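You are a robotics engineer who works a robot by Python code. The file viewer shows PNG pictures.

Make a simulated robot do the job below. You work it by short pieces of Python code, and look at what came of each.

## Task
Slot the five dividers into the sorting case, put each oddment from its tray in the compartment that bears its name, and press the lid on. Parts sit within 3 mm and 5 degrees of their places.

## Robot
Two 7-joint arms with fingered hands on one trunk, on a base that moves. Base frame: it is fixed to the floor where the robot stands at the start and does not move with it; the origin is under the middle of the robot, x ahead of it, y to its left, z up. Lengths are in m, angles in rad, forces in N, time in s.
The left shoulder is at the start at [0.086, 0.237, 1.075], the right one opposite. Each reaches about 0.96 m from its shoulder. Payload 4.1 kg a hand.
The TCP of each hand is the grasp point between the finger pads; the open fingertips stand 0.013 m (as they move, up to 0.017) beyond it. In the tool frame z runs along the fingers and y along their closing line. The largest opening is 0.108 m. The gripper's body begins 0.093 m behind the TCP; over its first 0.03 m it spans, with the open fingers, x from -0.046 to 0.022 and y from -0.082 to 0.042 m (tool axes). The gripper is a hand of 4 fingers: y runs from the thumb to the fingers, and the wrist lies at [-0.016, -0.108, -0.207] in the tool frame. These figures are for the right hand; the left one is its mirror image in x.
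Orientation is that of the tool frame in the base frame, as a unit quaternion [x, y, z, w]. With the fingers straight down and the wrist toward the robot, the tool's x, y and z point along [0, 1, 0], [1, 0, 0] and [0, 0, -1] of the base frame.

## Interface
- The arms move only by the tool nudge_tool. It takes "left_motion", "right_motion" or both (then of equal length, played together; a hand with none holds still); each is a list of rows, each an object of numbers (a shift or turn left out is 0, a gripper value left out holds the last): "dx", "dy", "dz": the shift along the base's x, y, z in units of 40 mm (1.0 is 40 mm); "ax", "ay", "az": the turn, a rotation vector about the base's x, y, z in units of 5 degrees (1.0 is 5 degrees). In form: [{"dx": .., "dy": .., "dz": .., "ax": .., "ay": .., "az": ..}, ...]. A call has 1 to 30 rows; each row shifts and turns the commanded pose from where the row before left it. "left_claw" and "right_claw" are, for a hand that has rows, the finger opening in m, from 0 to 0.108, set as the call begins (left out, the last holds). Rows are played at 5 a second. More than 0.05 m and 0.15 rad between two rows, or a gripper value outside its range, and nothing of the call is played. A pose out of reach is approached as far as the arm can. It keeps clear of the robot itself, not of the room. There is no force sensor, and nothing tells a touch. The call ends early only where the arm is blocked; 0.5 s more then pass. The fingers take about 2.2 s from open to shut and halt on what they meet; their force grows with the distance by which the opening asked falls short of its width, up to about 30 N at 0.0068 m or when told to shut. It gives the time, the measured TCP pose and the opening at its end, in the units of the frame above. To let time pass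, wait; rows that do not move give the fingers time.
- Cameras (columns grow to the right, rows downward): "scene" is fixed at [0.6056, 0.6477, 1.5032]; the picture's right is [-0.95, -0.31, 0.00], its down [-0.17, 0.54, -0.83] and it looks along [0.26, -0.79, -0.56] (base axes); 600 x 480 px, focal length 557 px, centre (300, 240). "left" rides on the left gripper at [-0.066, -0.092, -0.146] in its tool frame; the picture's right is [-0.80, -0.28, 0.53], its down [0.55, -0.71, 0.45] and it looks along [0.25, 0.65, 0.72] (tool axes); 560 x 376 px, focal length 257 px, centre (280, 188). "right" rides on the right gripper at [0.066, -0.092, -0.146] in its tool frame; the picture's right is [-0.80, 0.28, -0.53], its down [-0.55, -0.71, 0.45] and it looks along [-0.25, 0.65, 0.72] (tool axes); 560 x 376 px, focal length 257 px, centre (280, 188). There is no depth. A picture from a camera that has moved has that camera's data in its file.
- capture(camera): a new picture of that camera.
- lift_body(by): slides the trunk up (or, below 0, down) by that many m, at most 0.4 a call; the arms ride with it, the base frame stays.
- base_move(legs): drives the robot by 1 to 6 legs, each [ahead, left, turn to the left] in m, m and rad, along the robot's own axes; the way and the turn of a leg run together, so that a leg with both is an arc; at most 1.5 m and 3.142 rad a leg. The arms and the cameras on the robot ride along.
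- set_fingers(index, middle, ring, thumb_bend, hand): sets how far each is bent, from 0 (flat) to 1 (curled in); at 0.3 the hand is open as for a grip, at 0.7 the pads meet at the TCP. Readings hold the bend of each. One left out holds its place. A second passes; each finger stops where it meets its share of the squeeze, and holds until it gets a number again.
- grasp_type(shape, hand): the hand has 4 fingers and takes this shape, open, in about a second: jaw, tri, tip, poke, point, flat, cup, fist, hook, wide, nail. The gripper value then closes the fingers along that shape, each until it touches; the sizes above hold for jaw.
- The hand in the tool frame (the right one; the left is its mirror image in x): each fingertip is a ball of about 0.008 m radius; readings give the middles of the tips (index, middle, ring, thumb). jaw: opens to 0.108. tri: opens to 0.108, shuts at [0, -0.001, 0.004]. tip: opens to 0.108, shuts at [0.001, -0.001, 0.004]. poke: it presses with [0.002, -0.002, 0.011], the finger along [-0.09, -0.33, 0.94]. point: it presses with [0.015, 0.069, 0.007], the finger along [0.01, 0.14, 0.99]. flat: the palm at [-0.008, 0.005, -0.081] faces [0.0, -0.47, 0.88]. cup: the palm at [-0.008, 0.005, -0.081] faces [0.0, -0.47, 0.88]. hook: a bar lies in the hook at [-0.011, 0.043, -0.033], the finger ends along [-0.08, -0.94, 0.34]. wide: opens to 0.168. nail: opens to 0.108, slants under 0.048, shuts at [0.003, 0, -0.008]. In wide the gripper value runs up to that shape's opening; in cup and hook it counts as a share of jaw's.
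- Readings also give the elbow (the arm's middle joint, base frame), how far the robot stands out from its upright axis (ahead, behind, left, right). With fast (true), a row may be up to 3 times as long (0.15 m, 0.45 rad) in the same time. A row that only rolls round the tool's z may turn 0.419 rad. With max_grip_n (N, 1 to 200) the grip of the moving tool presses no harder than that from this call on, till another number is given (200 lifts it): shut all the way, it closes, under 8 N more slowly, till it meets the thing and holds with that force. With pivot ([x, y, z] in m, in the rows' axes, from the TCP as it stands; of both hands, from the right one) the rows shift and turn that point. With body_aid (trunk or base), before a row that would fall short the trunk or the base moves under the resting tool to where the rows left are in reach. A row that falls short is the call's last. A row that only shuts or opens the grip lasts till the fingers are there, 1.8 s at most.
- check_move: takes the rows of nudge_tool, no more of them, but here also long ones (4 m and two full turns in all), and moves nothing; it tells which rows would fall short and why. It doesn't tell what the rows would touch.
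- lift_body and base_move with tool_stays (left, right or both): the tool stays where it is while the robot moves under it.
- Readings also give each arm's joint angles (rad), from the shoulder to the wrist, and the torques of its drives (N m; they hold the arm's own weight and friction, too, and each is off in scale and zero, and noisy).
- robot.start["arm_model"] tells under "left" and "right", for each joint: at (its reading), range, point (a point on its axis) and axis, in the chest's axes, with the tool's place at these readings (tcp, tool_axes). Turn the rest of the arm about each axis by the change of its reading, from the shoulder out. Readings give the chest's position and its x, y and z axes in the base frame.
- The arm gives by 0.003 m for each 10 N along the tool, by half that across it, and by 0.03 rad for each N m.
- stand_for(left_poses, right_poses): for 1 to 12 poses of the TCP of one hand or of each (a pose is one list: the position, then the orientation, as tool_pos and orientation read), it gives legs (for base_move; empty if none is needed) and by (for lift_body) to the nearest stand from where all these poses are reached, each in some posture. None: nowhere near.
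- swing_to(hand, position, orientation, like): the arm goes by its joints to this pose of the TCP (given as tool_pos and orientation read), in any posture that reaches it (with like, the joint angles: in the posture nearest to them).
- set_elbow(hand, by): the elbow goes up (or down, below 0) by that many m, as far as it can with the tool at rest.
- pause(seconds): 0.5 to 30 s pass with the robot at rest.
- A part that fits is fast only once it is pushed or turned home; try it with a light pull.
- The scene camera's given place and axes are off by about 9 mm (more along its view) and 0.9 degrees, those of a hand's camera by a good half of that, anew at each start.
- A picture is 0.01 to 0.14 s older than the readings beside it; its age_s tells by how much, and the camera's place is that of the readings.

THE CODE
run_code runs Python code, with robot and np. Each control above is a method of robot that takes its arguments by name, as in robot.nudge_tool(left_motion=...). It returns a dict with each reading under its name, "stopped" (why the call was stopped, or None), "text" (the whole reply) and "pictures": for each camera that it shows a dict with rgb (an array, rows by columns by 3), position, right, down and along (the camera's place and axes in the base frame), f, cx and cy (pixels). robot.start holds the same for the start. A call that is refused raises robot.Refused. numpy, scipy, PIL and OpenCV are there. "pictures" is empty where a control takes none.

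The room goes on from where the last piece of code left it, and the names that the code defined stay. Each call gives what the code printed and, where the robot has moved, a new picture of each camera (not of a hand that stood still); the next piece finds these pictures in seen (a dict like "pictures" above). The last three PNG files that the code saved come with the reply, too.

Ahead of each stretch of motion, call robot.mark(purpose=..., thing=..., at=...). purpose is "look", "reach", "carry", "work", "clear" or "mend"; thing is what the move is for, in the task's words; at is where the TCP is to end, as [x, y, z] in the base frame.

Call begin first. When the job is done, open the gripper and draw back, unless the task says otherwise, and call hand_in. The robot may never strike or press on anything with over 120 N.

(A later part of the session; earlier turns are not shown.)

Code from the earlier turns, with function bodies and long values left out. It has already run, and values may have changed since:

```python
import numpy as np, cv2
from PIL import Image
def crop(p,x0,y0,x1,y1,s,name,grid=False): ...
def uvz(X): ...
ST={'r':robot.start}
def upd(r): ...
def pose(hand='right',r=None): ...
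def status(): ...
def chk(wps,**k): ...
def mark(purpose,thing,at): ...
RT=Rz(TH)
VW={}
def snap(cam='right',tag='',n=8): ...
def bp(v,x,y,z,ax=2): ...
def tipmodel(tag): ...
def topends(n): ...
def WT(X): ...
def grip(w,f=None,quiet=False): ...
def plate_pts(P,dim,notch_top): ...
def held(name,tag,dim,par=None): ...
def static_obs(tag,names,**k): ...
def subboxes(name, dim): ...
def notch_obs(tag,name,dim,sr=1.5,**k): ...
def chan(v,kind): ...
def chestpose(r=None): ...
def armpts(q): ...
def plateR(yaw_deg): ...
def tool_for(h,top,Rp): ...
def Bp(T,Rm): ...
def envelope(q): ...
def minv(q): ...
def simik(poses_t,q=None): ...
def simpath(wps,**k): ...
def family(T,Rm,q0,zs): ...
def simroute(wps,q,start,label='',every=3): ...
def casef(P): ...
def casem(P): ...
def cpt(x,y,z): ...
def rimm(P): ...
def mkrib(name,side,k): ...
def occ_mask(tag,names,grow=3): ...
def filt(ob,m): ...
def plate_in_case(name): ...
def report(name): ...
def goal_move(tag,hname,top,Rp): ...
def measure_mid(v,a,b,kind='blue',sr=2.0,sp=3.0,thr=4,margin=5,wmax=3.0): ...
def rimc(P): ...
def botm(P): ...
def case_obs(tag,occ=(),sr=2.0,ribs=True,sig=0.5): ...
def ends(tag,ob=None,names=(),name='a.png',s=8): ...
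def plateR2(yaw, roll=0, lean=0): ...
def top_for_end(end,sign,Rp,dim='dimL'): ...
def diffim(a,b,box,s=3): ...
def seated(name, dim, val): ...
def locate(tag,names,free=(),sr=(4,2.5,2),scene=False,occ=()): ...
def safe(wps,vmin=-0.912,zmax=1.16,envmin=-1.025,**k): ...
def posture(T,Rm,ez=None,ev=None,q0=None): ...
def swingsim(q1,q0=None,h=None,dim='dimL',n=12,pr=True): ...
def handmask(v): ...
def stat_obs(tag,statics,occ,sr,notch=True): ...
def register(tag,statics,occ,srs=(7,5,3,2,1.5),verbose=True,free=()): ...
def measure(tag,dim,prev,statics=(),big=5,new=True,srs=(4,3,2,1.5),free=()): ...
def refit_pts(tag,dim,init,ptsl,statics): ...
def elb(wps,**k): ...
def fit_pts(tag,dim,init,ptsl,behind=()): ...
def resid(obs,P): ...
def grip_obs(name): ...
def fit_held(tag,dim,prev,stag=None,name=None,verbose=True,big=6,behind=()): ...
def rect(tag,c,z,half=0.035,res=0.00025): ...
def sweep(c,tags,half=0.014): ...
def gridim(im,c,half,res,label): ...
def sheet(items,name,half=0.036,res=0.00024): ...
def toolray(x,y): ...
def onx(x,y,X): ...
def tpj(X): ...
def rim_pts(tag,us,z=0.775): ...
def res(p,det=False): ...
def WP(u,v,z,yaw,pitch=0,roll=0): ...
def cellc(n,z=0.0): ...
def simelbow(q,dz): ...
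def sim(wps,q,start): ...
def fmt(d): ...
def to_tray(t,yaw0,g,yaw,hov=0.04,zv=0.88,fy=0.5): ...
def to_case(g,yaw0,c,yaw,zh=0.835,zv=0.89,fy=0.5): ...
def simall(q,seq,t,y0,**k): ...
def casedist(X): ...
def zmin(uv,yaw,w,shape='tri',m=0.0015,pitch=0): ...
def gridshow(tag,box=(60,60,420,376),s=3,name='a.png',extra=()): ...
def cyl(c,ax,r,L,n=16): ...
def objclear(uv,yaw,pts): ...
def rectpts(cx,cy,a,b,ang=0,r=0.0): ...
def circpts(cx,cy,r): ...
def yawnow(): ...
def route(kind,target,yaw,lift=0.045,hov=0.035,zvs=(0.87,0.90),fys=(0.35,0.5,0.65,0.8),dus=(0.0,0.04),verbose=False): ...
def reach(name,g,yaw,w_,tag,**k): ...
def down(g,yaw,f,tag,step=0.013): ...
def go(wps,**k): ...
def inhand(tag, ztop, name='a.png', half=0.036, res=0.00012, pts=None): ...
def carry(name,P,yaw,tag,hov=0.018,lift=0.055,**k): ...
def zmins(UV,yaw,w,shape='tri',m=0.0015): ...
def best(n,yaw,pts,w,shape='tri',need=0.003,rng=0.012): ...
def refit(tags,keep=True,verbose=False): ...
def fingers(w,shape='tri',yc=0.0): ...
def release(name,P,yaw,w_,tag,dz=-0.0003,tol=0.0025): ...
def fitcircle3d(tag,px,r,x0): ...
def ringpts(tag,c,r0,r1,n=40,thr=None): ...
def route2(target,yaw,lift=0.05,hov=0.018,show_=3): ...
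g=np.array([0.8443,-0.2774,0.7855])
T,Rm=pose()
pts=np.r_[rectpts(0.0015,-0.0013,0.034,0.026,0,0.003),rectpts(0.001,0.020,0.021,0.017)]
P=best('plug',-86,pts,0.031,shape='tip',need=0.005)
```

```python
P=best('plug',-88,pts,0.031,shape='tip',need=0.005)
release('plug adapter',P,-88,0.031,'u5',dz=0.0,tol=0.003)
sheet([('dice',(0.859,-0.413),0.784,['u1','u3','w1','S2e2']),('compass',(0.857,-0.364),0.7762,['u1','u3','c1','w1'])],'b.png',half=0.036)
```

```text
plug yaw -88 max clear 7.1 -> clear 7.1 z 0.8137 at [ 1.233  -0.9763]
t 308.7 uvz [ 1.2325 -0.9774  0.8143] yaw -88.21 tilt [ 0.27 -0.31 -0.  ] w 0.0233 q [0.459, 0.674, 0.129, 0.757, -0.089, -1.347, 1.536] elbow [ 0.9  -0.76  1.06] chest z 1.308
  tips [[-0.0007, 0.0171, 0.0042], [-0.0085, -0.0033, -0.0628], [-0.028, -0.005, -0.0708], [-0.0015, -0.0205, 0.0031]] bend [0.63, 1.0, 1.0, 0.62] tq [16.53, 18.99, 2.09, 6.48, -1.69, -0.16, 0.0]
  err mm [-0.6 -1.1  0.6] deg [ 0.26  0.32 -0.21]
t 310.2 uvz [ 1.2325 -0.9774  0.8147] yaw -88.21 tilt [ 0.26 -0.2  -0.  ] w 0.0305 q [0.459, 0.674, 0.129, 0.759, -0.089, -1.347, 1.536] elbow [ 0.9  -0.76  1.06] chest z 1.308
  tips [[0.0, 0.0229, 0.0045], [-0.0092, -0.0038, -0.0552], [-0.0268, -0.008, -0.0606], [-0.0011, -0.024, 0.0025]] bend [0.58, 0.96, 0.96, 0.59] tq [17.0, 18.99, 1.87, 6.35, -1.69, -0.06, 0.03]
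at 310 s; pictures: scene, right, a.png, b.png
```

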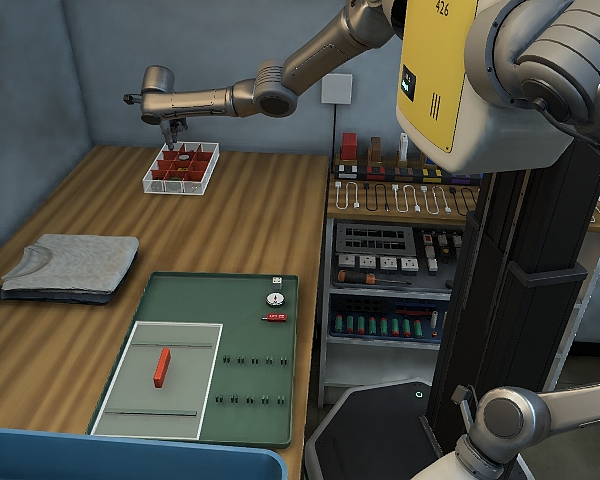

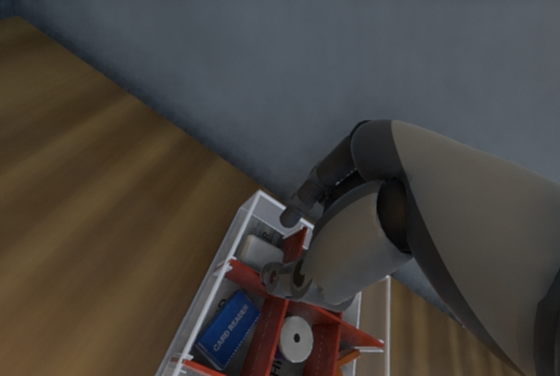

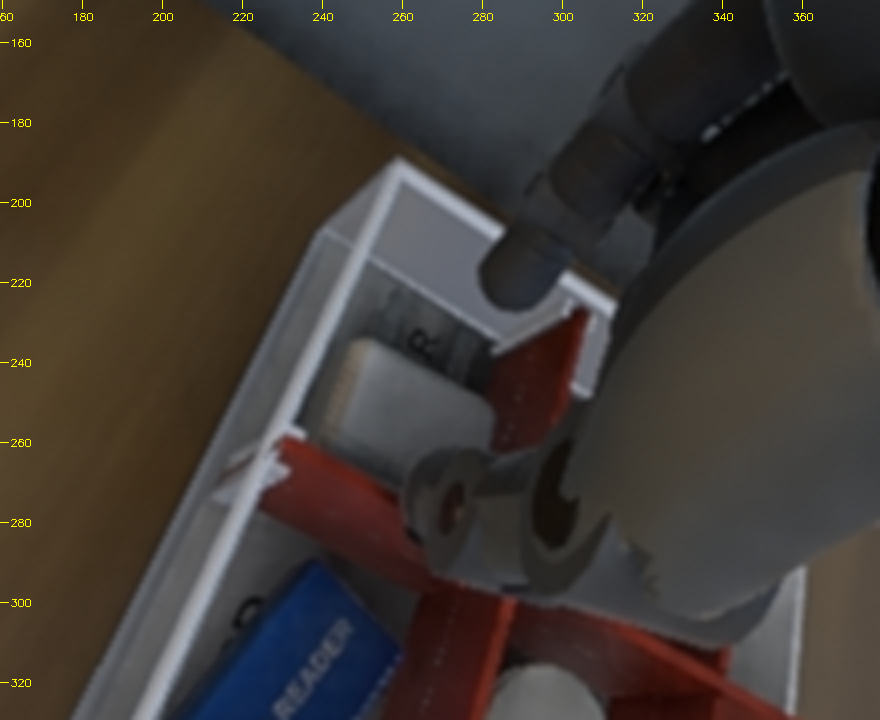

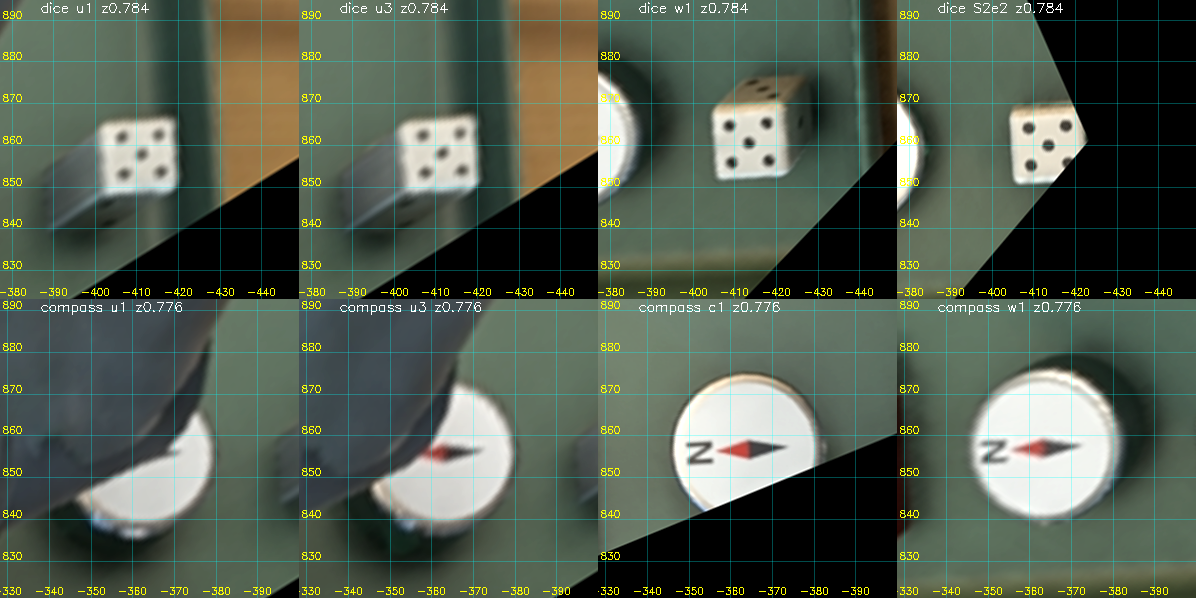

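```python
g=np.array([0.8592,-0.4126,0.7818])
if reach('dice',g,3.4,0.026,'e1',hov=0.028):
    sheet([('dice',(0.859,-0.413),0.783,['e1','u3','w1','S2e2'])],'b.png',half=0.036)
    e=uvz(pose()[0])-g
    if np.linalg.norm(e[:2])<0.003: down(g,3.4,5,'e2',step=0.011); inhand('e2',-0.0012)
```

```text
(0.87, 0.5, 0.0) n=21 E=[0.56, -0.7, 0.95] vmin=-0.771 zo=0 zmin=0.94 env=-0.971 mg=0.21 j=4 err=0.0
  sim elbow vmin -0.771 zmax 1.07 zmin 0.94 env -0.971 end [ 0.56 -0.7   0.95] [-0.31  0.27 -0.9   2.18 -0.62 -1.45  1.04] OK
21 every row is in reach
t 315.5 uvz [ 0.8603 -0.4125  0.8103] yaw 3.33 tilt [-0.02  0.16 -0.  ] w 0.0239 q [-0.307, 0.286, -0.906, 2.185, -0.616, -1.449, 1.054] elbow [ 0.57 -0.7   0.95] chest z 1.3098
  tips [[0.0, 0.0217, 0.0043], [-0.009, -0.0039, -0.0503], [-0.0267, -0.0071, -0.0608], [-0.0009, -0.0216, 0.0035]] bend [0.59, 0.93, 0.95, 0.6] tq [0.02, 0.19, -0.72, 8.28, -1.49, 0.2, -0.01]
  err mm [1.1 0.1 0.5] deg [ 0.16 -0.01 -0.07]
t 316.7 uvz [ 0.8608 -0.4116  0.7801] yaw 3.33 tilt [-0.12  0.23 -0.  ] w 0.0239 q [-0.319, 0.293, -0.897, 2.101, -0.625, -1.361, 1.103] elbow [ 0.56 -0.71  0.95] chest z 1.3098
  tips [[0.0, 0.0217, 0.0043], [-0.009, -0.0039, -0.0503], [-0.0267, -0.0071, -0.0608], [-0.0009, -0.0216, 0.0035]] bend [0.59, 0.93, 0.95, 0.6] tq [-0.85, 0.8, 0.1, 7.76, -1.64, 0.37, 0.03]
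  err mm [ 1.6  1.  -1. ] deg [ 0.24 -0.1  -0.07]
t 318.0 uvz [ 0.8607 -0.4115  0.7804] yaw 3.33 tilt [-0.12  0.23 -0.  ] w 0.0117 q [-0.319, 0.293, -0.897, 2.103, -0.625, -1.361, 1.103] elbow [ 0.56 -0.71  0.95] chest z 1.3098
  tips [[0.0012, 0.0138, 0.0052], [-0.009, -0.0043, -0.057], [-0.0268, -0.0065, -0.0644], [-0.0003, -0.0174, 0.0036]] bend [0.65, 0.96, 0.98, 0.64] tq [-0.01, 0.37, -0.25, 8.32, -1.52, 0.21, -0.04]
at 318 s; pictures: scene, right, b.png, a.png
```

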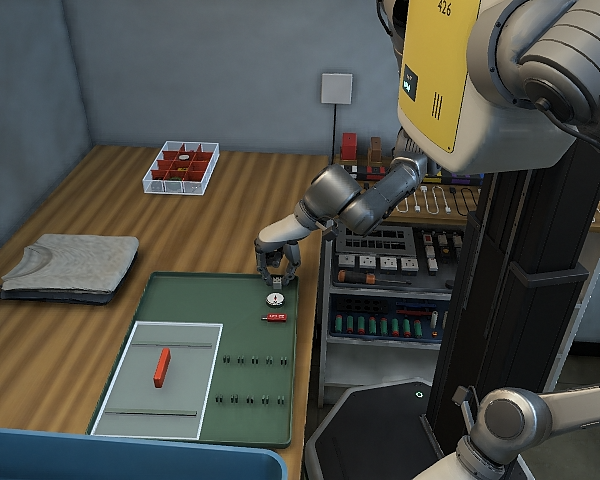

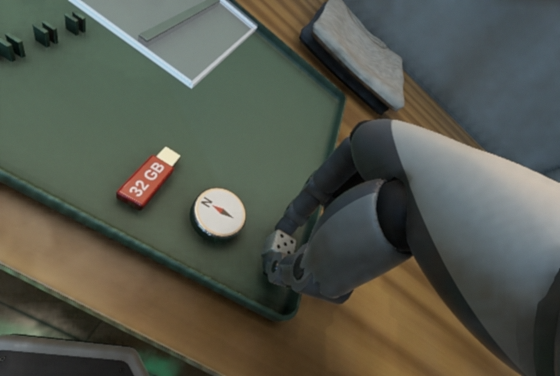

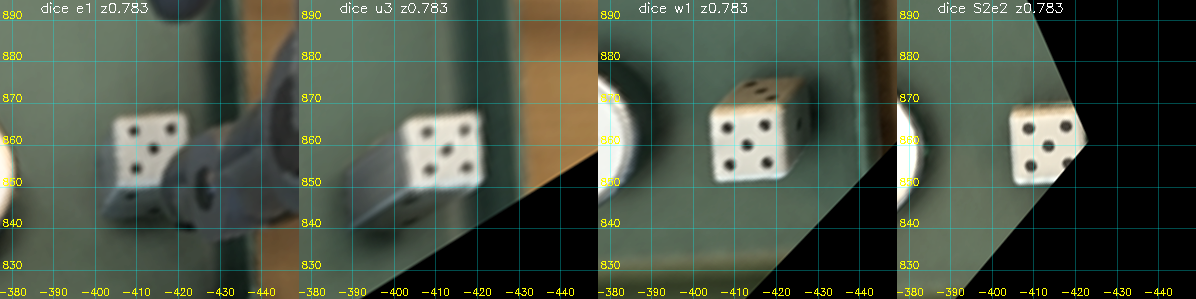

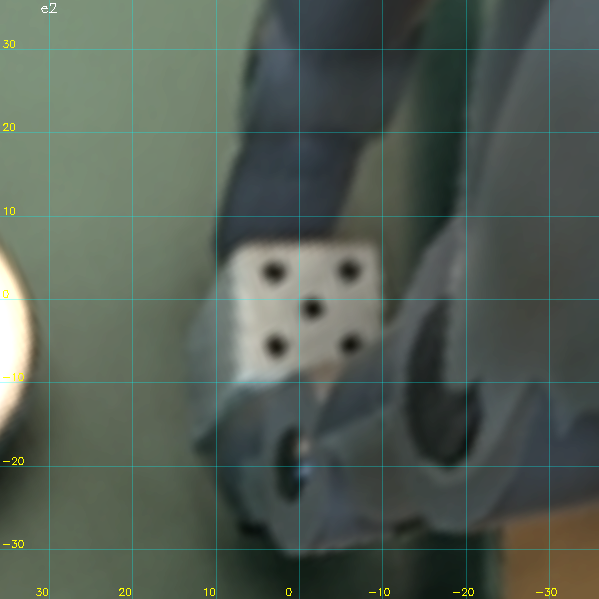

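```python
pts=rectpts(-0.0012,-0.002,0.0175,0.0175)
for yw in (-45,-55,-65,-75,-88): P=best('dice',yw,pts,0.022,shape='tip',need=0.005)
P=best('dice',-62,pts,0.022,shape='tip',need=0.005)
if carry('dice',P,-62,'e3',hov=0.024,lift=0.05):
    refit(['e3']); inhand('e3',-0.0025,pts=pts); gridshow('e3',name='b.png')
```

```text
dice yaw -45 max clear 11.8 -> clear 9.9 z 0.8033 at [ 1.1337 -0.9829]
dice yaw -55 max clear 12.1 -> clear 11.1 z 0.7989 at [ 1.1346 -0.9863]
dice yaw -65 max clear 12.7 -> clear 12.7 z 0.8030 at [ 1.1354 -0.9866]
dice yaw -75 max clear 13.7 -> clear 13.6 z 0.8050 at [ 1.1351 -0.9859]
dice yaw -88 max clear 15.4 -> clear 15.3 z 0.8058 at [ 1.1347 -0.9863]
dice yaw -62 max clear 12.5 -> clear 12.4 z 0.8017 at [ 1.1354 -0.9865]
(0.87, 0.5, 0.04) n=20 E=[0.74, -0.83, 1.02] vmin=-0.838 zo=0 zmin=0.95 env=-0.993 mg=0.2 j=4 err=0.0
  sim elbow vmin -0.838 zmax 1.03 zmin 0.95 env -0.993 end [ 0.74 -0.83  1.02] [-0.02  0.7   0.21  1.4   0.1  -1.29  1.2 ] OK
20 every row is in reach
t 323.3 uvz [ 1.1344 -0.9858  0.8248] yaw -62.03 tilt [ 0.04 -0.11 -0.  ] w 0.0107 q [-0.03, 0.702, 0.22, 1.426, 0.096, -1.304, 1.192] elbow [ 0.74 -0.83  1.02] chest z 1.3086
  tips [[0.0012, 0.0138, 0.0052], [-0.0094, -0.0023, -0.0623], [-0.027, -0.006, -0.0692], [-0.0002, -0.0173, 0.0042]] bend [0.65, 1.0, 1.0, 0.65] tq [8.42, 18.57, 5.56, 5.9, -1.48, 0.19, -0.06]
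  err mm [-1.   0.8 -0.9] deg [-0.01  0.11 -0.03]
['e3'] case shift mm [-1.3 -0.5 -0.1] deg 0.01
at 323 s; pictures: scene, right, a.png, b.png
```

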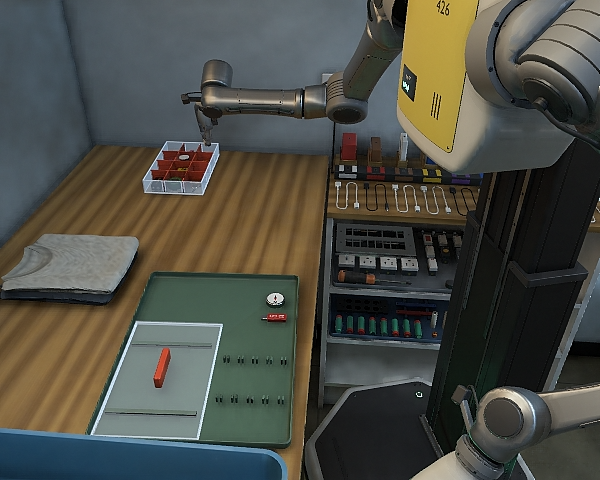

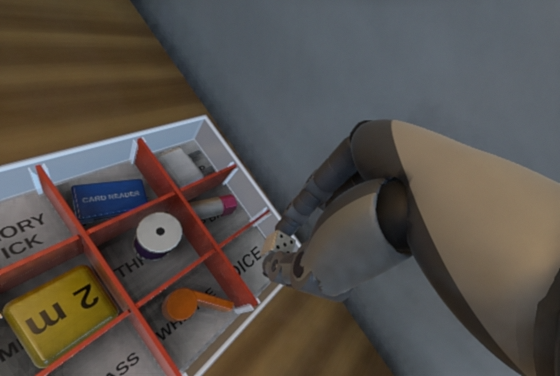

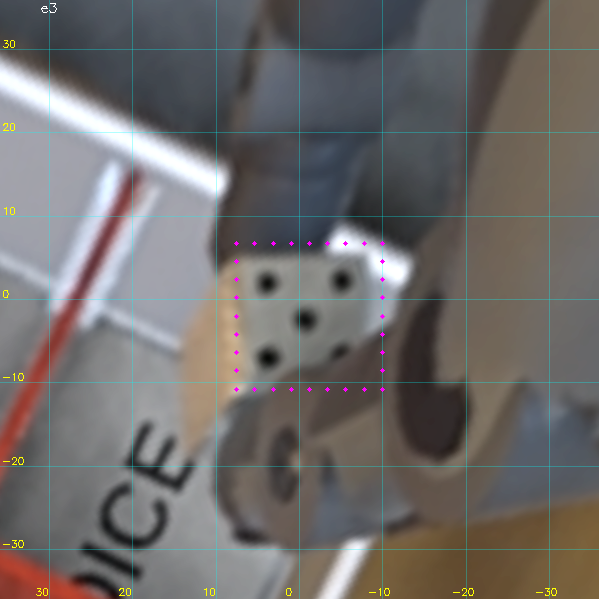

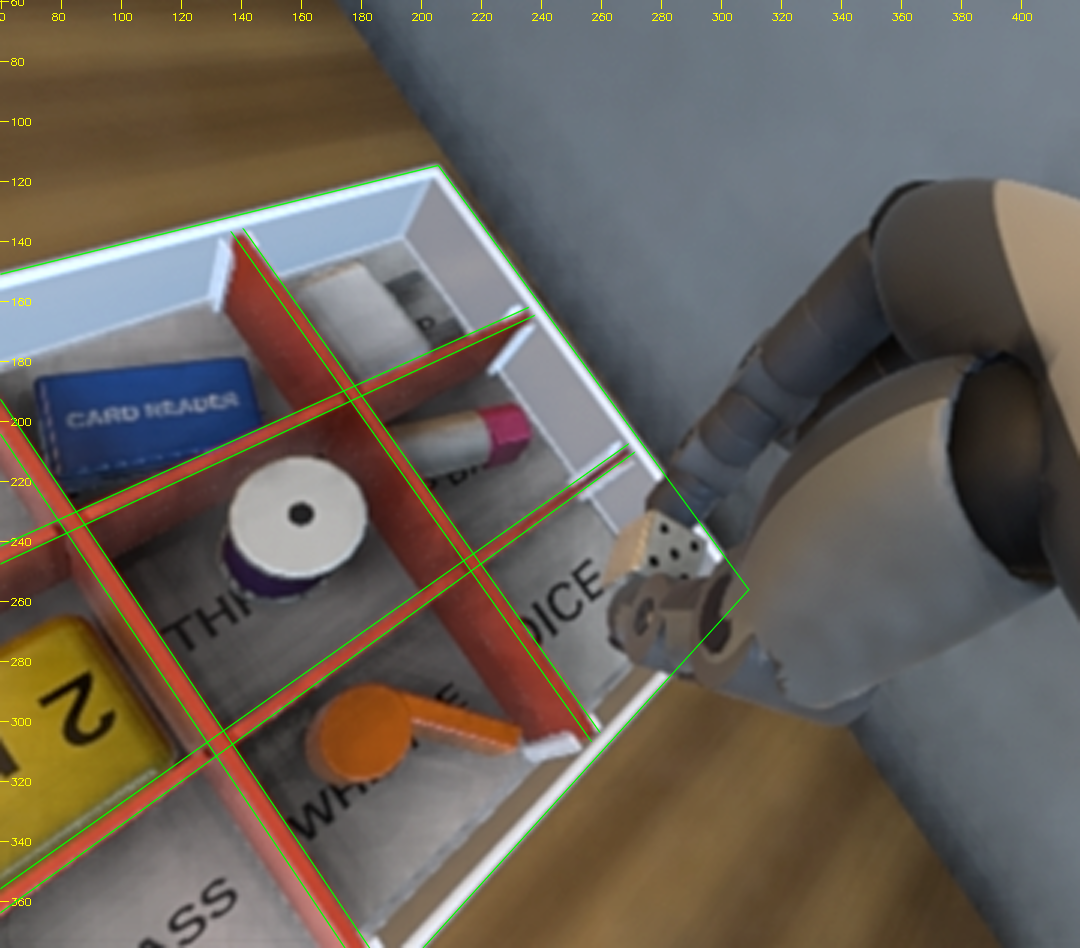

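```python
P=best('dice',-56,pts,0.022,shape='tip',need=0.005); P[2]=max(P[2]+0.003,0.8025)
release('dice',P,-56,0.022,'e4',dz=0.0,tol=0.003)
sheet([('usb',(0.853,-0.314),0.774,['e1','e2','w1','S2e2']),('compass',(0.857,-0.364),0.7765,['e1','e2','c1','w1'])],'b.png',half=0.036)
print(sweep((0.847,-0.314),['e1','e2','w1','w2','S2e2','S2a','c1'],0.008),sweep((0.857,-0.364),['e1','e2','w1','w2','S2e2','S2a','c1'],0.012))
```

```text
dice yaw -56 max clear 12.1 -> clear 12.1 z 0.7998 at [ 1.1353 -0.9865]
t 324.9 uvz [ 1.1348 -0.9874  0.8031] yaw -55.96 tilt [ 0.2  -0.16 -0.  ] w 0.0113 q [-0.051, 0.702, 0.199, 1.389, 0.127, -1.187, 1.122] elbow [ 0.73 -0.84  1.02] chest z 1.3086
  tips [[0.0012, 0.0138, 0.0052], [-0.0094, -0.0023, -0.0623], [-0.027, -0.006, -0.0692], [0.0002, -0.0167, 0.0028]] bend [0.65, 1.0, 1.0, 0.65] tq [6.79, 19.38, 6.41, 5.76, -1.53, 0.35, 0.02]
  err mm [-0.5 -0.9  0.3] deg [0.07 0.25 0.04]
t 326.4 uvz [ 1.1347 -0.9875  0.8032] yaw -55.96 tilt [ 0.26 -0.01 -0.  ] w 0.0206 q [-0.051, 0.702, 0.199, 1.389, 0.127, -1.187, 1.122] elbow [ 0.73 -0.84  1.02] chest z 1.3086
  tips [[0.0001, 0.0208, 0.0048], [-0.0092, -0.0035, -0.0569], [-0.0276, -0.0083, -0.0612], [-0.001, -0.02, 0.004]] bend [0.6, 0.96, 0.96, 0.63] tq [7.77, 19.12, 6.36, 6.3, -1.56, 0.25, -0.01]
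(np.float64(0.7745), np.float32(0.64)) (np.float64(0.7755), np.float32(0.82))
at 326 s; pictures: scene, right, a.png, b.png
```

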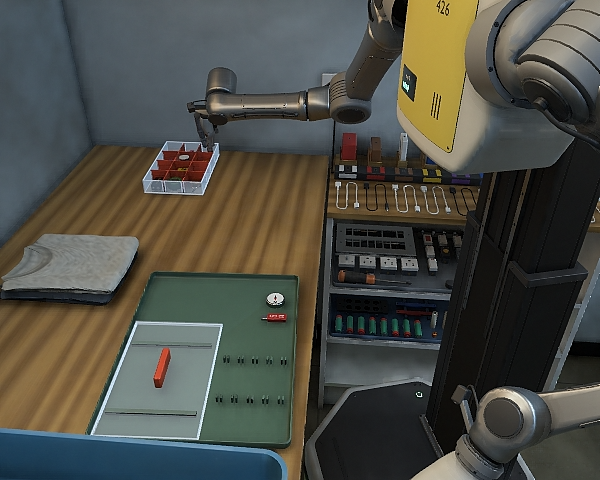

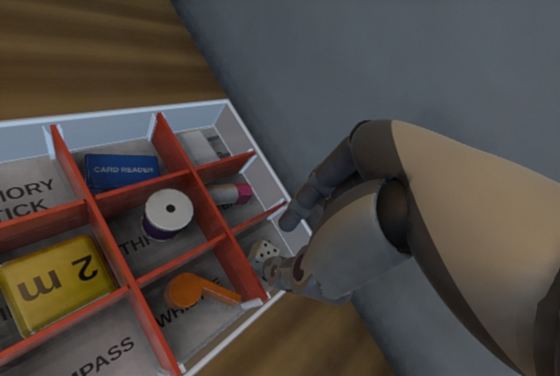

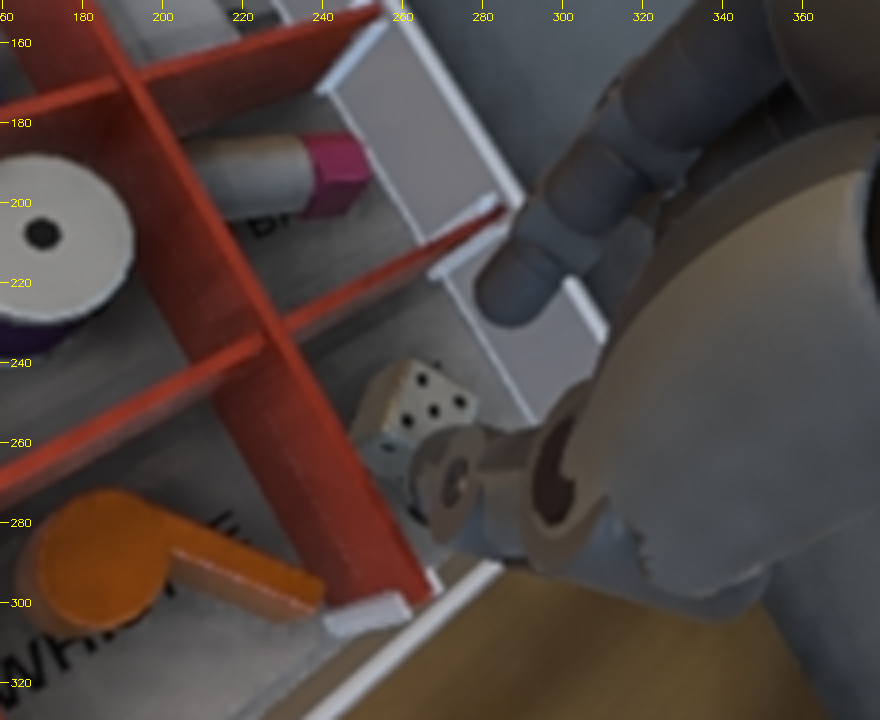

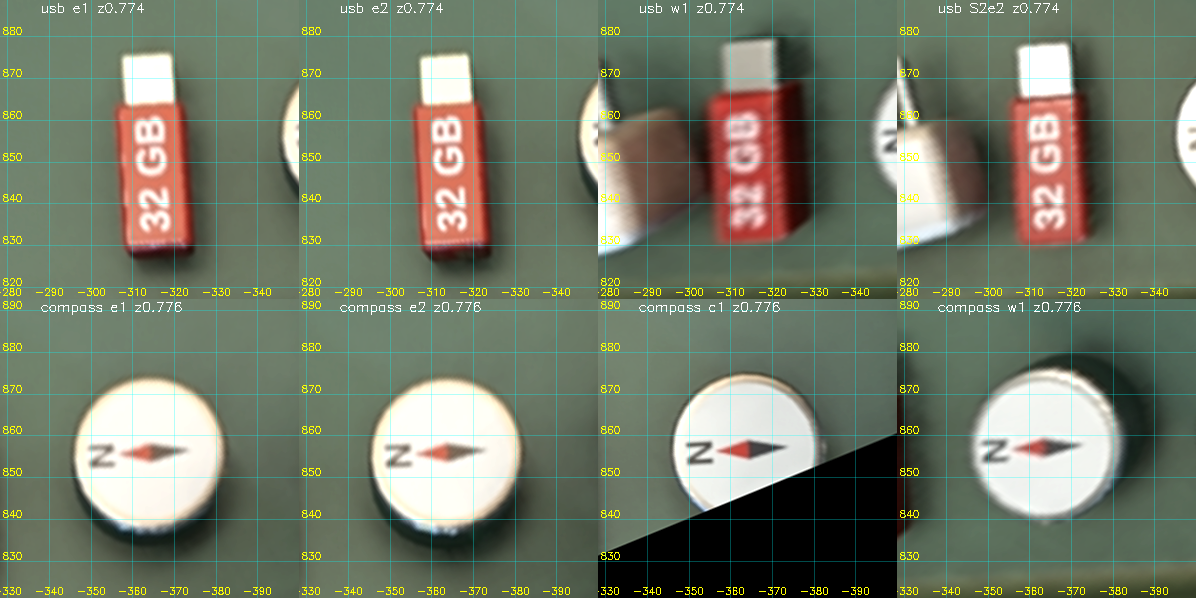

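```python
g=np.array([0.8570,-0.3638,0.7783])
T,Rm=pose(); w=[(T+[0,0,0.055],Rm),WP(1.07,-0.78,0.875,-35)]
w2=[WP(0.87,-0.385,0.845,10),WP(g[0],g[1],g[2]+0.028,10)]
q,d=sim(w,None,pose()); print(fmt(d)); print(fmt(sim(w2,q,w[-1])[1]))
if safe(w) and chk(w):
    go(w,quiet=True); mark('reach','compass',RT@g)
    upd(robot.grasp_type(shape='tri',hand='right'))
    if safe(w2) and chk(w2):
        go(w2,claw=0.043); snap('right','k1'); sheet([('compass',(0.857,-0.364),0.7755,['k1','e2','c1','w1'])],'b.png',half=0.036)
```

```text
n=9 E=[0.66, -0.82, 1.0] vmin=-0.849 zo=0 zmin=1.0 env=-0.999 mg=0.44 j=4 err=0.0
n=15 E=[0.59, -0.68, 0.94] vmin=-0.819 zo=0 zmin=0.94 env=-0.894 mg=0.17 j=4 err=0.0
  sim elbow vmin -0.849 zmax 1.03 zmin 1.00 env -0.999 end [ 0.66 -0.82  1.  ] [-0.21  0.6   0.03  2.08  0.05 -1.5   1.07] OK
9 every row is in reach
  sim elbow vmin -0.821 zmax 1.00 zmin 0.94 env -0.896 end [ 0.59 -0.68  0.94] [-0.23  0.23 -0.97  2.11 -0.59 -1.44  1.01] OK
15 every row is in reach
t 334.2 uvz [ 0.858  -0.364   0.8076] yaw 9.91 tilt [-0.06 -0.1   0.  ] w 0.0436 q [-0.229, 0.239, -0.976, 2.121, -0.599, -1.454, 1.012] elbow [ 0.59 -0.68  0.94] chest z 1.3105
  tips [[0.0106, 0.0292, 0.0048], [-0.0091, 0.0294, 0.004], [-0.0264, -0.0082, -0.0583], [-0.0024, -0.0298, 0.0028]] bend [0.54, 0.54, 0.95, 0.54] tq [1.61, -0.72, -0.49, 7.36, -1.45, 0.3, 0.02]
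  err mm [ 1.  -0.2  1.3] deg [-0.08 -0.08 -0.09]
at 334 s; pictures: scene, right, b.png
```

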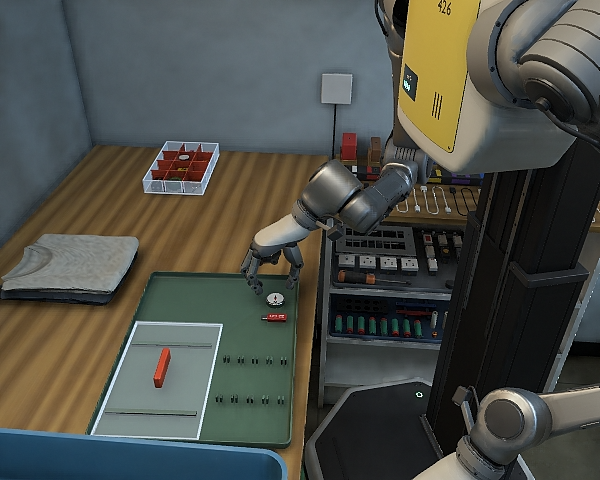

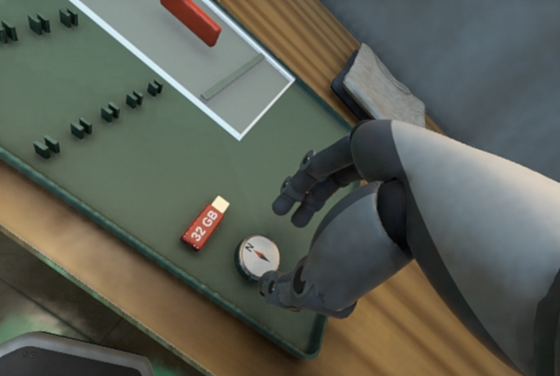

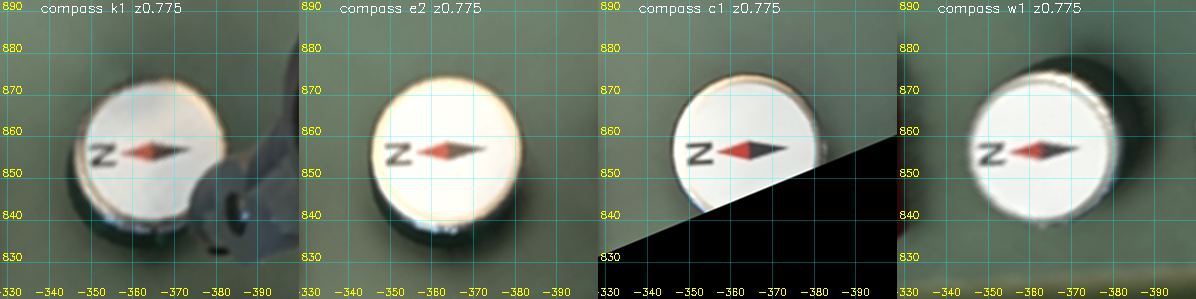

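```python
down(np.array([0.8565,-0.3640,0.7783]),10,6,'k2',step=0.01)
mark('carry','compass',RT@cellc('compass',0.814))
T,Rm=pose(); go([(T+[0,0,0.016],Rm)],step=0.007); snap('right','k3')
Image.fromarray(np.hstack([inhand('k2',0.0028,None),inhand('k3',0.0028,None)])).save('a.png')
```

```text
t 335.5 uvz [ 0.8569 -0.3644  0.7785] yaw 9.91 tilt [-0.06 -0.1   0.  ] w 0.0436 q [-0.243, 0.25, -0.969, 2.042, -0.607, -1.37, 1.059] elbow [ 0.59 -0.68  0.94] chest z 1.3105
  tips [[0.0106, 0.0292, 0.0048], [-0.0091, 0.0294, 0.004], [-0.0264, -0.0082, -0.0583], [-0.0024, -0.0298, 0.0028]] bend [0.54, 0.54, 0.95, 0.54] tq [0.71, -0.57, -0.49, 8.06, -1.65, 0.4, 0.05]
  err mm [ 0.4 -0.4  0.9] deg [-0.08 -0.08 -0.09]
t 336.6 uvz [ 0.8569 -0.3644  0.7788] yaw 9.91 tilt [-0.06 -0.1   0.  ] w 0.0304 q [-0.243, 0.25, -0.969, 2.042, -0.607, -1.37, 1.059] elbow [ 0.59 -0.68  0.94] chest z 1.3105
  tips [[0.0086, 0.0207, 0.0032], [-0.0098, 0.021, 0.0043], [-0.0266, -0.0077, -0.0609], [-0.0021, -0.0256, 0.0029]] bend [0.6, 0.6, 0.96, 0.57] tq [0.24, -1.13, -0.69, 7.98, -1.56, 0.39, 0.05]
t 338.1 uvz [ 0.8566 -0.3654  0.7957] yaw 9.91 tilt [-0.06 -0.1   0.  ] w 0.0304 q [-0.243, 0.241, -0.969, 2.087, -0.607, -1.412, 1.028] elbow [ 0.59 -0.68  0.94] chest z 1.3105
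  tips [[0.0096, 0.0213, 0.0038], [-0.0098, 0.021, 0.0043], [-0.0266, -0.0045, -0.0708], [-0.0016, -0.0245, 0.0027]] bend [0.59, 0.6, 1.0, 0.57] tq [1.36, -1.53, -0.57, 8.06, -1.65, 0.24, 0.06]
  err mm [-0.3 -0.9  0.9] deg [0. 0. 0.]
at 338 s; pictures: scene, right, a.png
```

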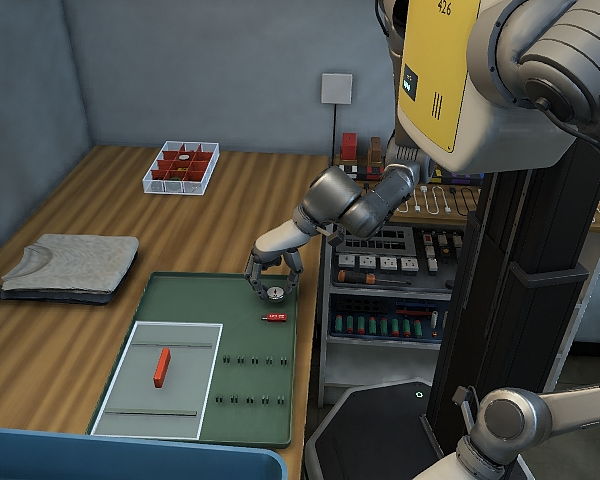

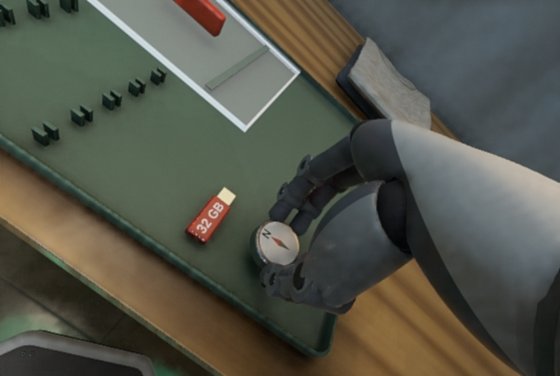

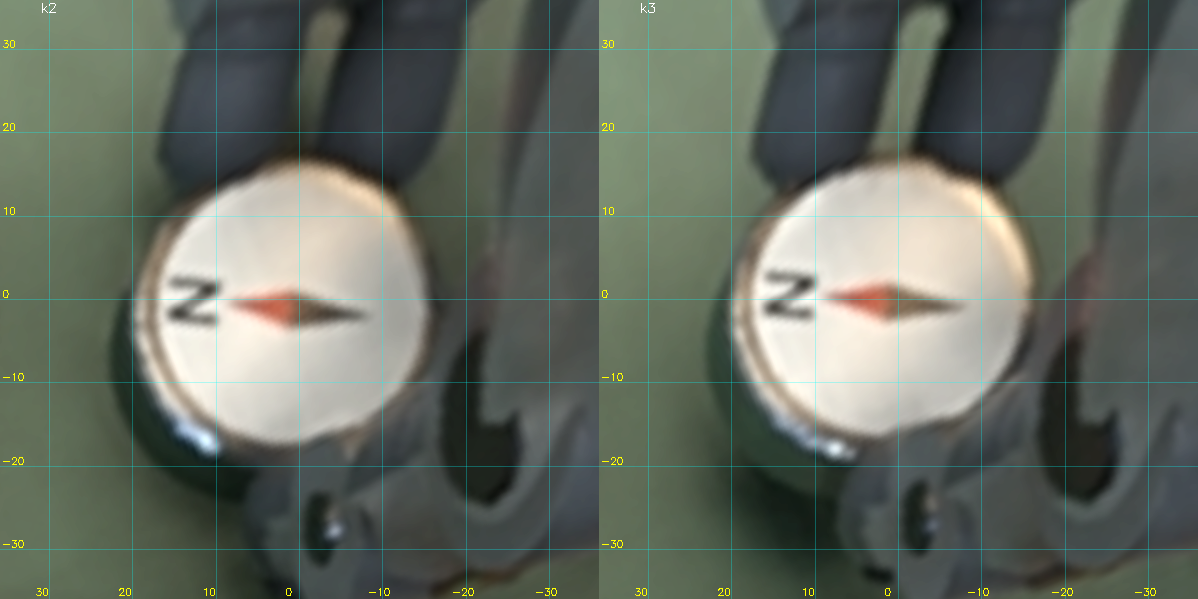

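```python
pts=circpts(0.0008,-0.0008,0.018)
for yw in (-30,-45,-60,-75): P=best('compass',yw,pts,0.038,need=0.0055)
P=best('compass',-55,pts,0.038,need=0.0055)
if carry('compass',P,-55,'k4',hov=0.017,lift=0.04):
    refit(['k4']); inhand('k4',0.0028,pts=pts); gridshow('k4',name='b.png')
```

```text
compass yaw -30 max clear 6.2 -> clear 6.2 z 0.8151 at [ 1.1294 -0.8669]
compass yaw -45 max clear 6.2 -> clear 6.2 z 0.8134 at [ 1.1291 -0.867 ]
compass yaw -60 max clear 6.3 -> clear 6.2 z 0.8132 at [ 1.1288 -0.8649]
compass yaw -75 max clear 6.2 -> clear 6.2 z 0.8134 at [ 1.1286 -0.8668]
compass yaw -55 max clear 6.2 -> clear 6.2 z 0.8132 at [ 1.1289 -0.8659]
(0.87, 0.65, 0.0) n=18 E=[0.72, -0.79, 0.99] vmin=-0.788 zo=0 zmin=0.94 env=-0.878 mg=0.22 j=4 err=0.0
  sim elbow vmin -0.788 zmax 0.99 zmin 0.94 env -0.878 end [ 0.72 -0.79  0.99] [-0.03  0.55  0.15  1.65 -0.04 -1.44  1.17] OK
18 every row is in reach
t 343.0 uvz [ 1.1294 -0.8659  0.8307] yaw -54.98 tilt [-0.01 -0.26  0.  ] w 0.0001 q [-0.033, 0.539, 0.15, 1.676, -0.052, -1.449, 1.169] elbow [ 0.72 -0.78  0.98] chest z 1.3107
  tips [[0.0094, 0.0046, 0.0044], [-0.0095, 0.0021, 0.0034], [-0.0279, -0.0046, -0.0711], [0.0, -0.006, 0.0023]] bend [0.7, 0.71, 1.0, 0.7] tq [9.21, 14.54, 5.16, 6.39, -1.51, 0.28, -0.05]
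  err mm [0.4 0.1 0.5] deg [-0.16  0.2   0.02]
['k4'] case shift mm [-1.1 -0.4 -0. ] deg 0.10
at 343 s; pictures: scene, right, a.png, b.png
```

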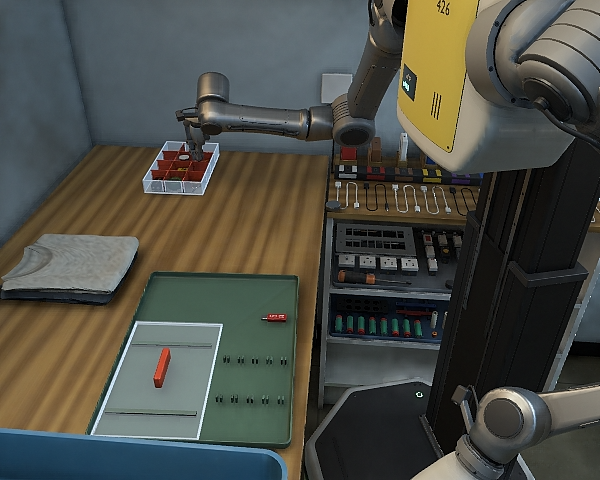

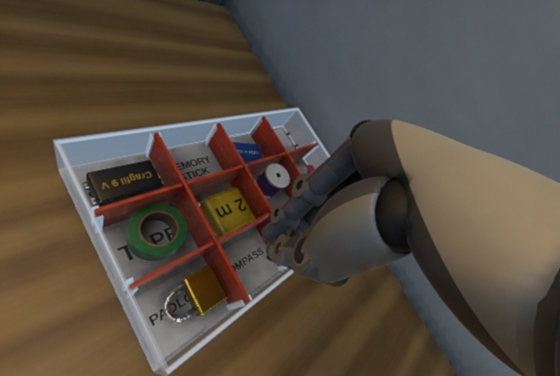

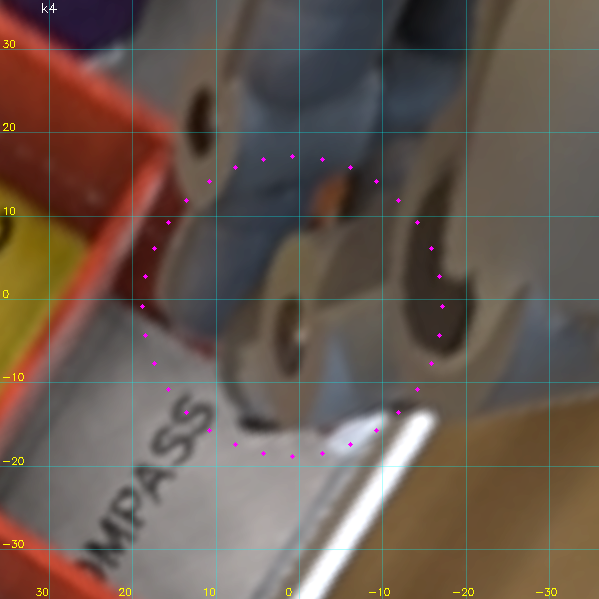

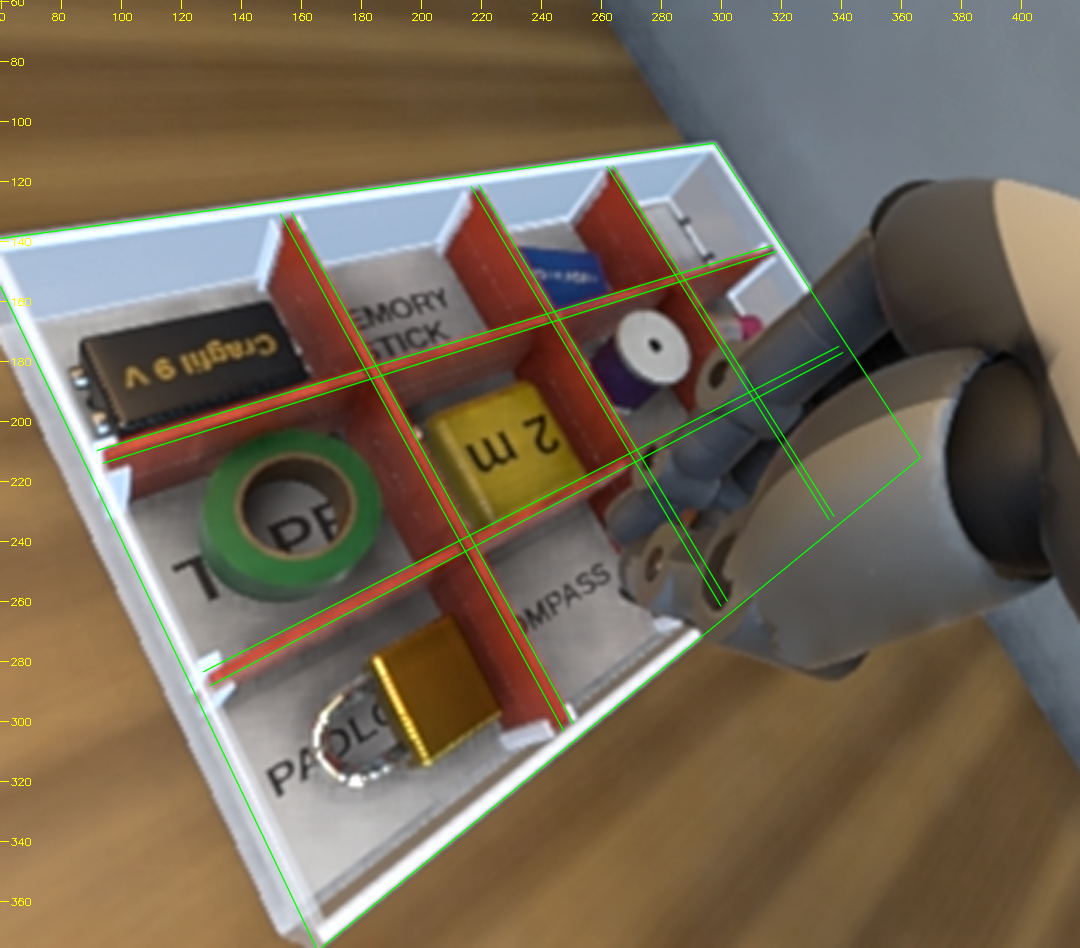

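```python
snap('scene','sk4',n=12)
a=crop(VW['sk4'],290,165,390,255,9,'a.png',grid=10); Image.fromarray(np.clip(a*1.5,0,255).astype(np.uint8)).save('a.png')
b=crop(VW['sh5'],290,165,390,255,9,'b.png',grid=10); Image.fromarray(np.clip(b*1.5,0,255).astype(np.uint8)).save('b.png')
for z in (0.74,0.755,0.77,0.785): print(z,bp(VW['sk4'],333,205,z).round(4))
print([t for t in VW if t.startswith('r') or t.startswith('l')])
```

```text
0.74 [ 0.7557 -0.7988  0.74  ]
0.755 [ 0.7554 -0.7736  0.755 ]
0.77 [ 0.7551 -0.7483  0.77  ]
0.785 [ 0.7548 -0.723   0.785 ]
['r0', 'r1', 'r2', 'r3', 'l0']
at 343 s; pictures: a.png, b.png
```

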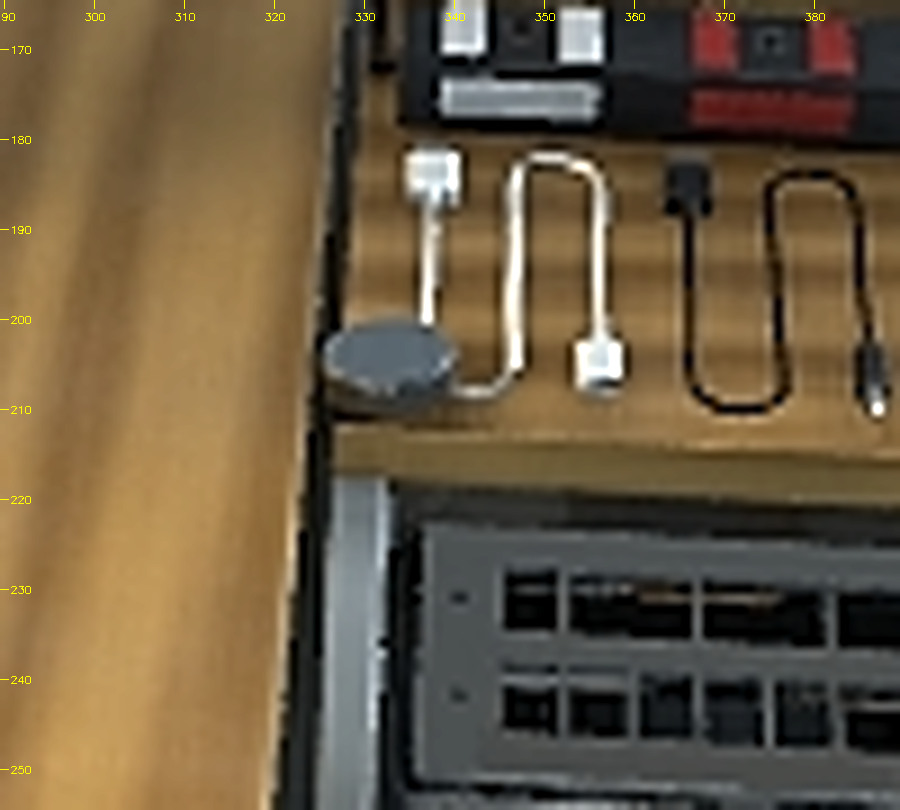

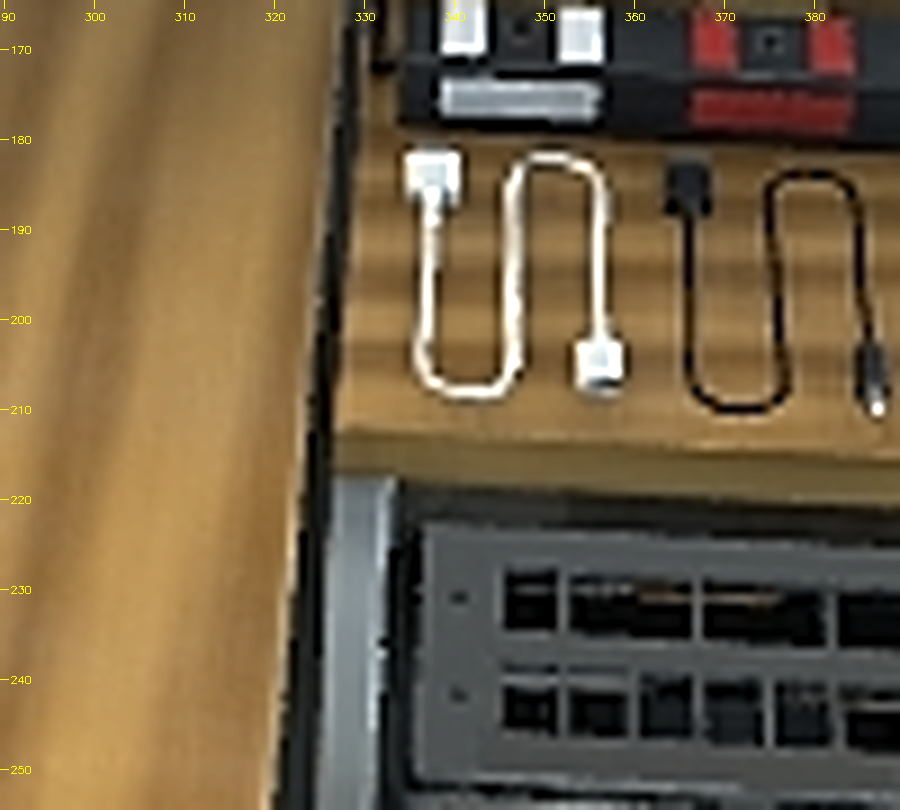

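```python
crop(VW['s0'],200,0,600,330,3,'a.png',grid=20); crop(VW['r0'],0,0,560,376,2,'b.png',grid=40)
c_,Rc_=chestpose(); q=np.array(ST['r']['right_joint angles']); print('chest',c_.round(3),'shoulder',armpts(q)[2][1].round(3))
for yw in (-135,-110,-90,-60,-45,-20,0,20,45,70,90):
    w=[WP(1.10,-0.85,0.88,-55),WP(0.80,-0.76,0.87,yw),WP(0.755,-0.75,0.84,yw),WP(0.755,-0.75,0.778,yw)]
    q,d=sim(w,None,pose()); print(yw,fmt(d),q.round(2)); chk(w)
```

```text
chest [ 0.507 -0.39   1.311] shoulder [ 0.64  -0.599  1.311]
-135 n=19 E=[0.53, -0.5, 0.96] vmin=-0.789 zo=0 zmin=0.93 env=-0.874 mg=0.0 j=6 err=0.0 [-0.31 -0.38  0.48  2.07 -0.79 -1.87  1.87]
19 right hand would fall short: row 13, 14, 15, 16, 17 (row 13: the arm would meet the robot's body; short by 0.019 m and 0.087 rad; another posture of the arm reaches the last pose; with body_aid the robot looks for a place from which the rows are in reach)
-110 n=15 E=[0.46, -0.53, 0.98] vmin=-0.789 zo=0 zmin=0.93 env=-0.874 mg=0.03 j=6 err=0.0 [-0.54 -0.31  0.22  2.14 -0.75 -1.66  1.68]
15 right hand would fall short: row 11, 12 (row 11: the arm would meet the robot's body; short by 0.003 m and 0.017 rad; another posture of the arm reaches the last pose; with body_aid the robot looks for a place from which the rows are in reach)
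-90 n=15 E=[0.41, -0.64, 1.0] vmin=-0.789 zo=0 zmin=0.95 env=-0.874 mg=0.08 j=6 err=0.0 [-0.74 -0.01 -0.08  2.19 -0.63 -1.59  1.74]
15 every row is in reach
-60 n=15 E=[0.36, -0.67, 1.05] vmin=-0.79 zo=0 zmin=0.97 env=-0.874 mg=0.04 j=4 err=0.0 [-0.91  0.08 -0.13  2.22 -0.6  -1.19  1.44]
15 every row is in reach
-45 n=15 E=[0.34, -0.68, 1.07] vmin=-0.791 zo=0 zmin=0.98 env=-0.874 mg=0.03 j=4 err=0.0 [-0.97  0.1  -0.1   2.23 -0.53 -0.98  1.23]
15 every row is in reach
-20 n=15 E=[0.33, -0.71, 1.1] vmin=-0.803 zo=0 zmin=0.98 env=-0.877 mg=0.02 j=4 err=0.0 [-1.04  0.18 -0.06  2.24 -0.26 -0.7   0.78]
15 every row is in reach
0 n=15 E=[0.34, -0.77, 1.12] vmin=-0.828 zo=0 zmin=0.98 env=-0.903 mg=0.03 j=1 err=0.0 [-1.07  0.35 -0.05  2.24  0.02 -0.56  0.44]
15 every row is in reach
20 n=18 E=[0.35, -0.81, 1.14] vmin=-0.887 zo=1.2 zmin=0.98 env=-0.956 mg=0.02 j=1 err=0.0 [-1.07  0.45  0.02  2.28  0.5  -0.56 -0.13]
18 every row is in reach
45 n=21 E=[0.41, -0.89, 1.18] vmin=-0.947 zo=1.25 zmin=0.98 env=-1.01 mg=0.0 j=1 err=0.0 [-1.05  0.74 -0.    2.26  0.94 -0.52 -0.61]
21 every row is in reach
70 n=25 E=[0.51, -0.96, 1.23] vmin=-0.977 zo=1.3 zmin=0.98 env=-1.049 mg=0.01 j=1 err=0.0 [-0.98  1.07 -0.1   2.22  1.34 -0.49 -1.05]
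25 every row is in reach
90 n=28 E=[0.6, -0.98, 1.26] vmin=-0.986 zo=1.35 zmin=0.98 env=-1.061 mg=0.04 j=1 err=0.0 [-0.84  1.32 -0.27  2.2   1.6  -0.49 -1.38]
28 every row is in reach
at 343 s; pictures: scene, a.png, b.png
```

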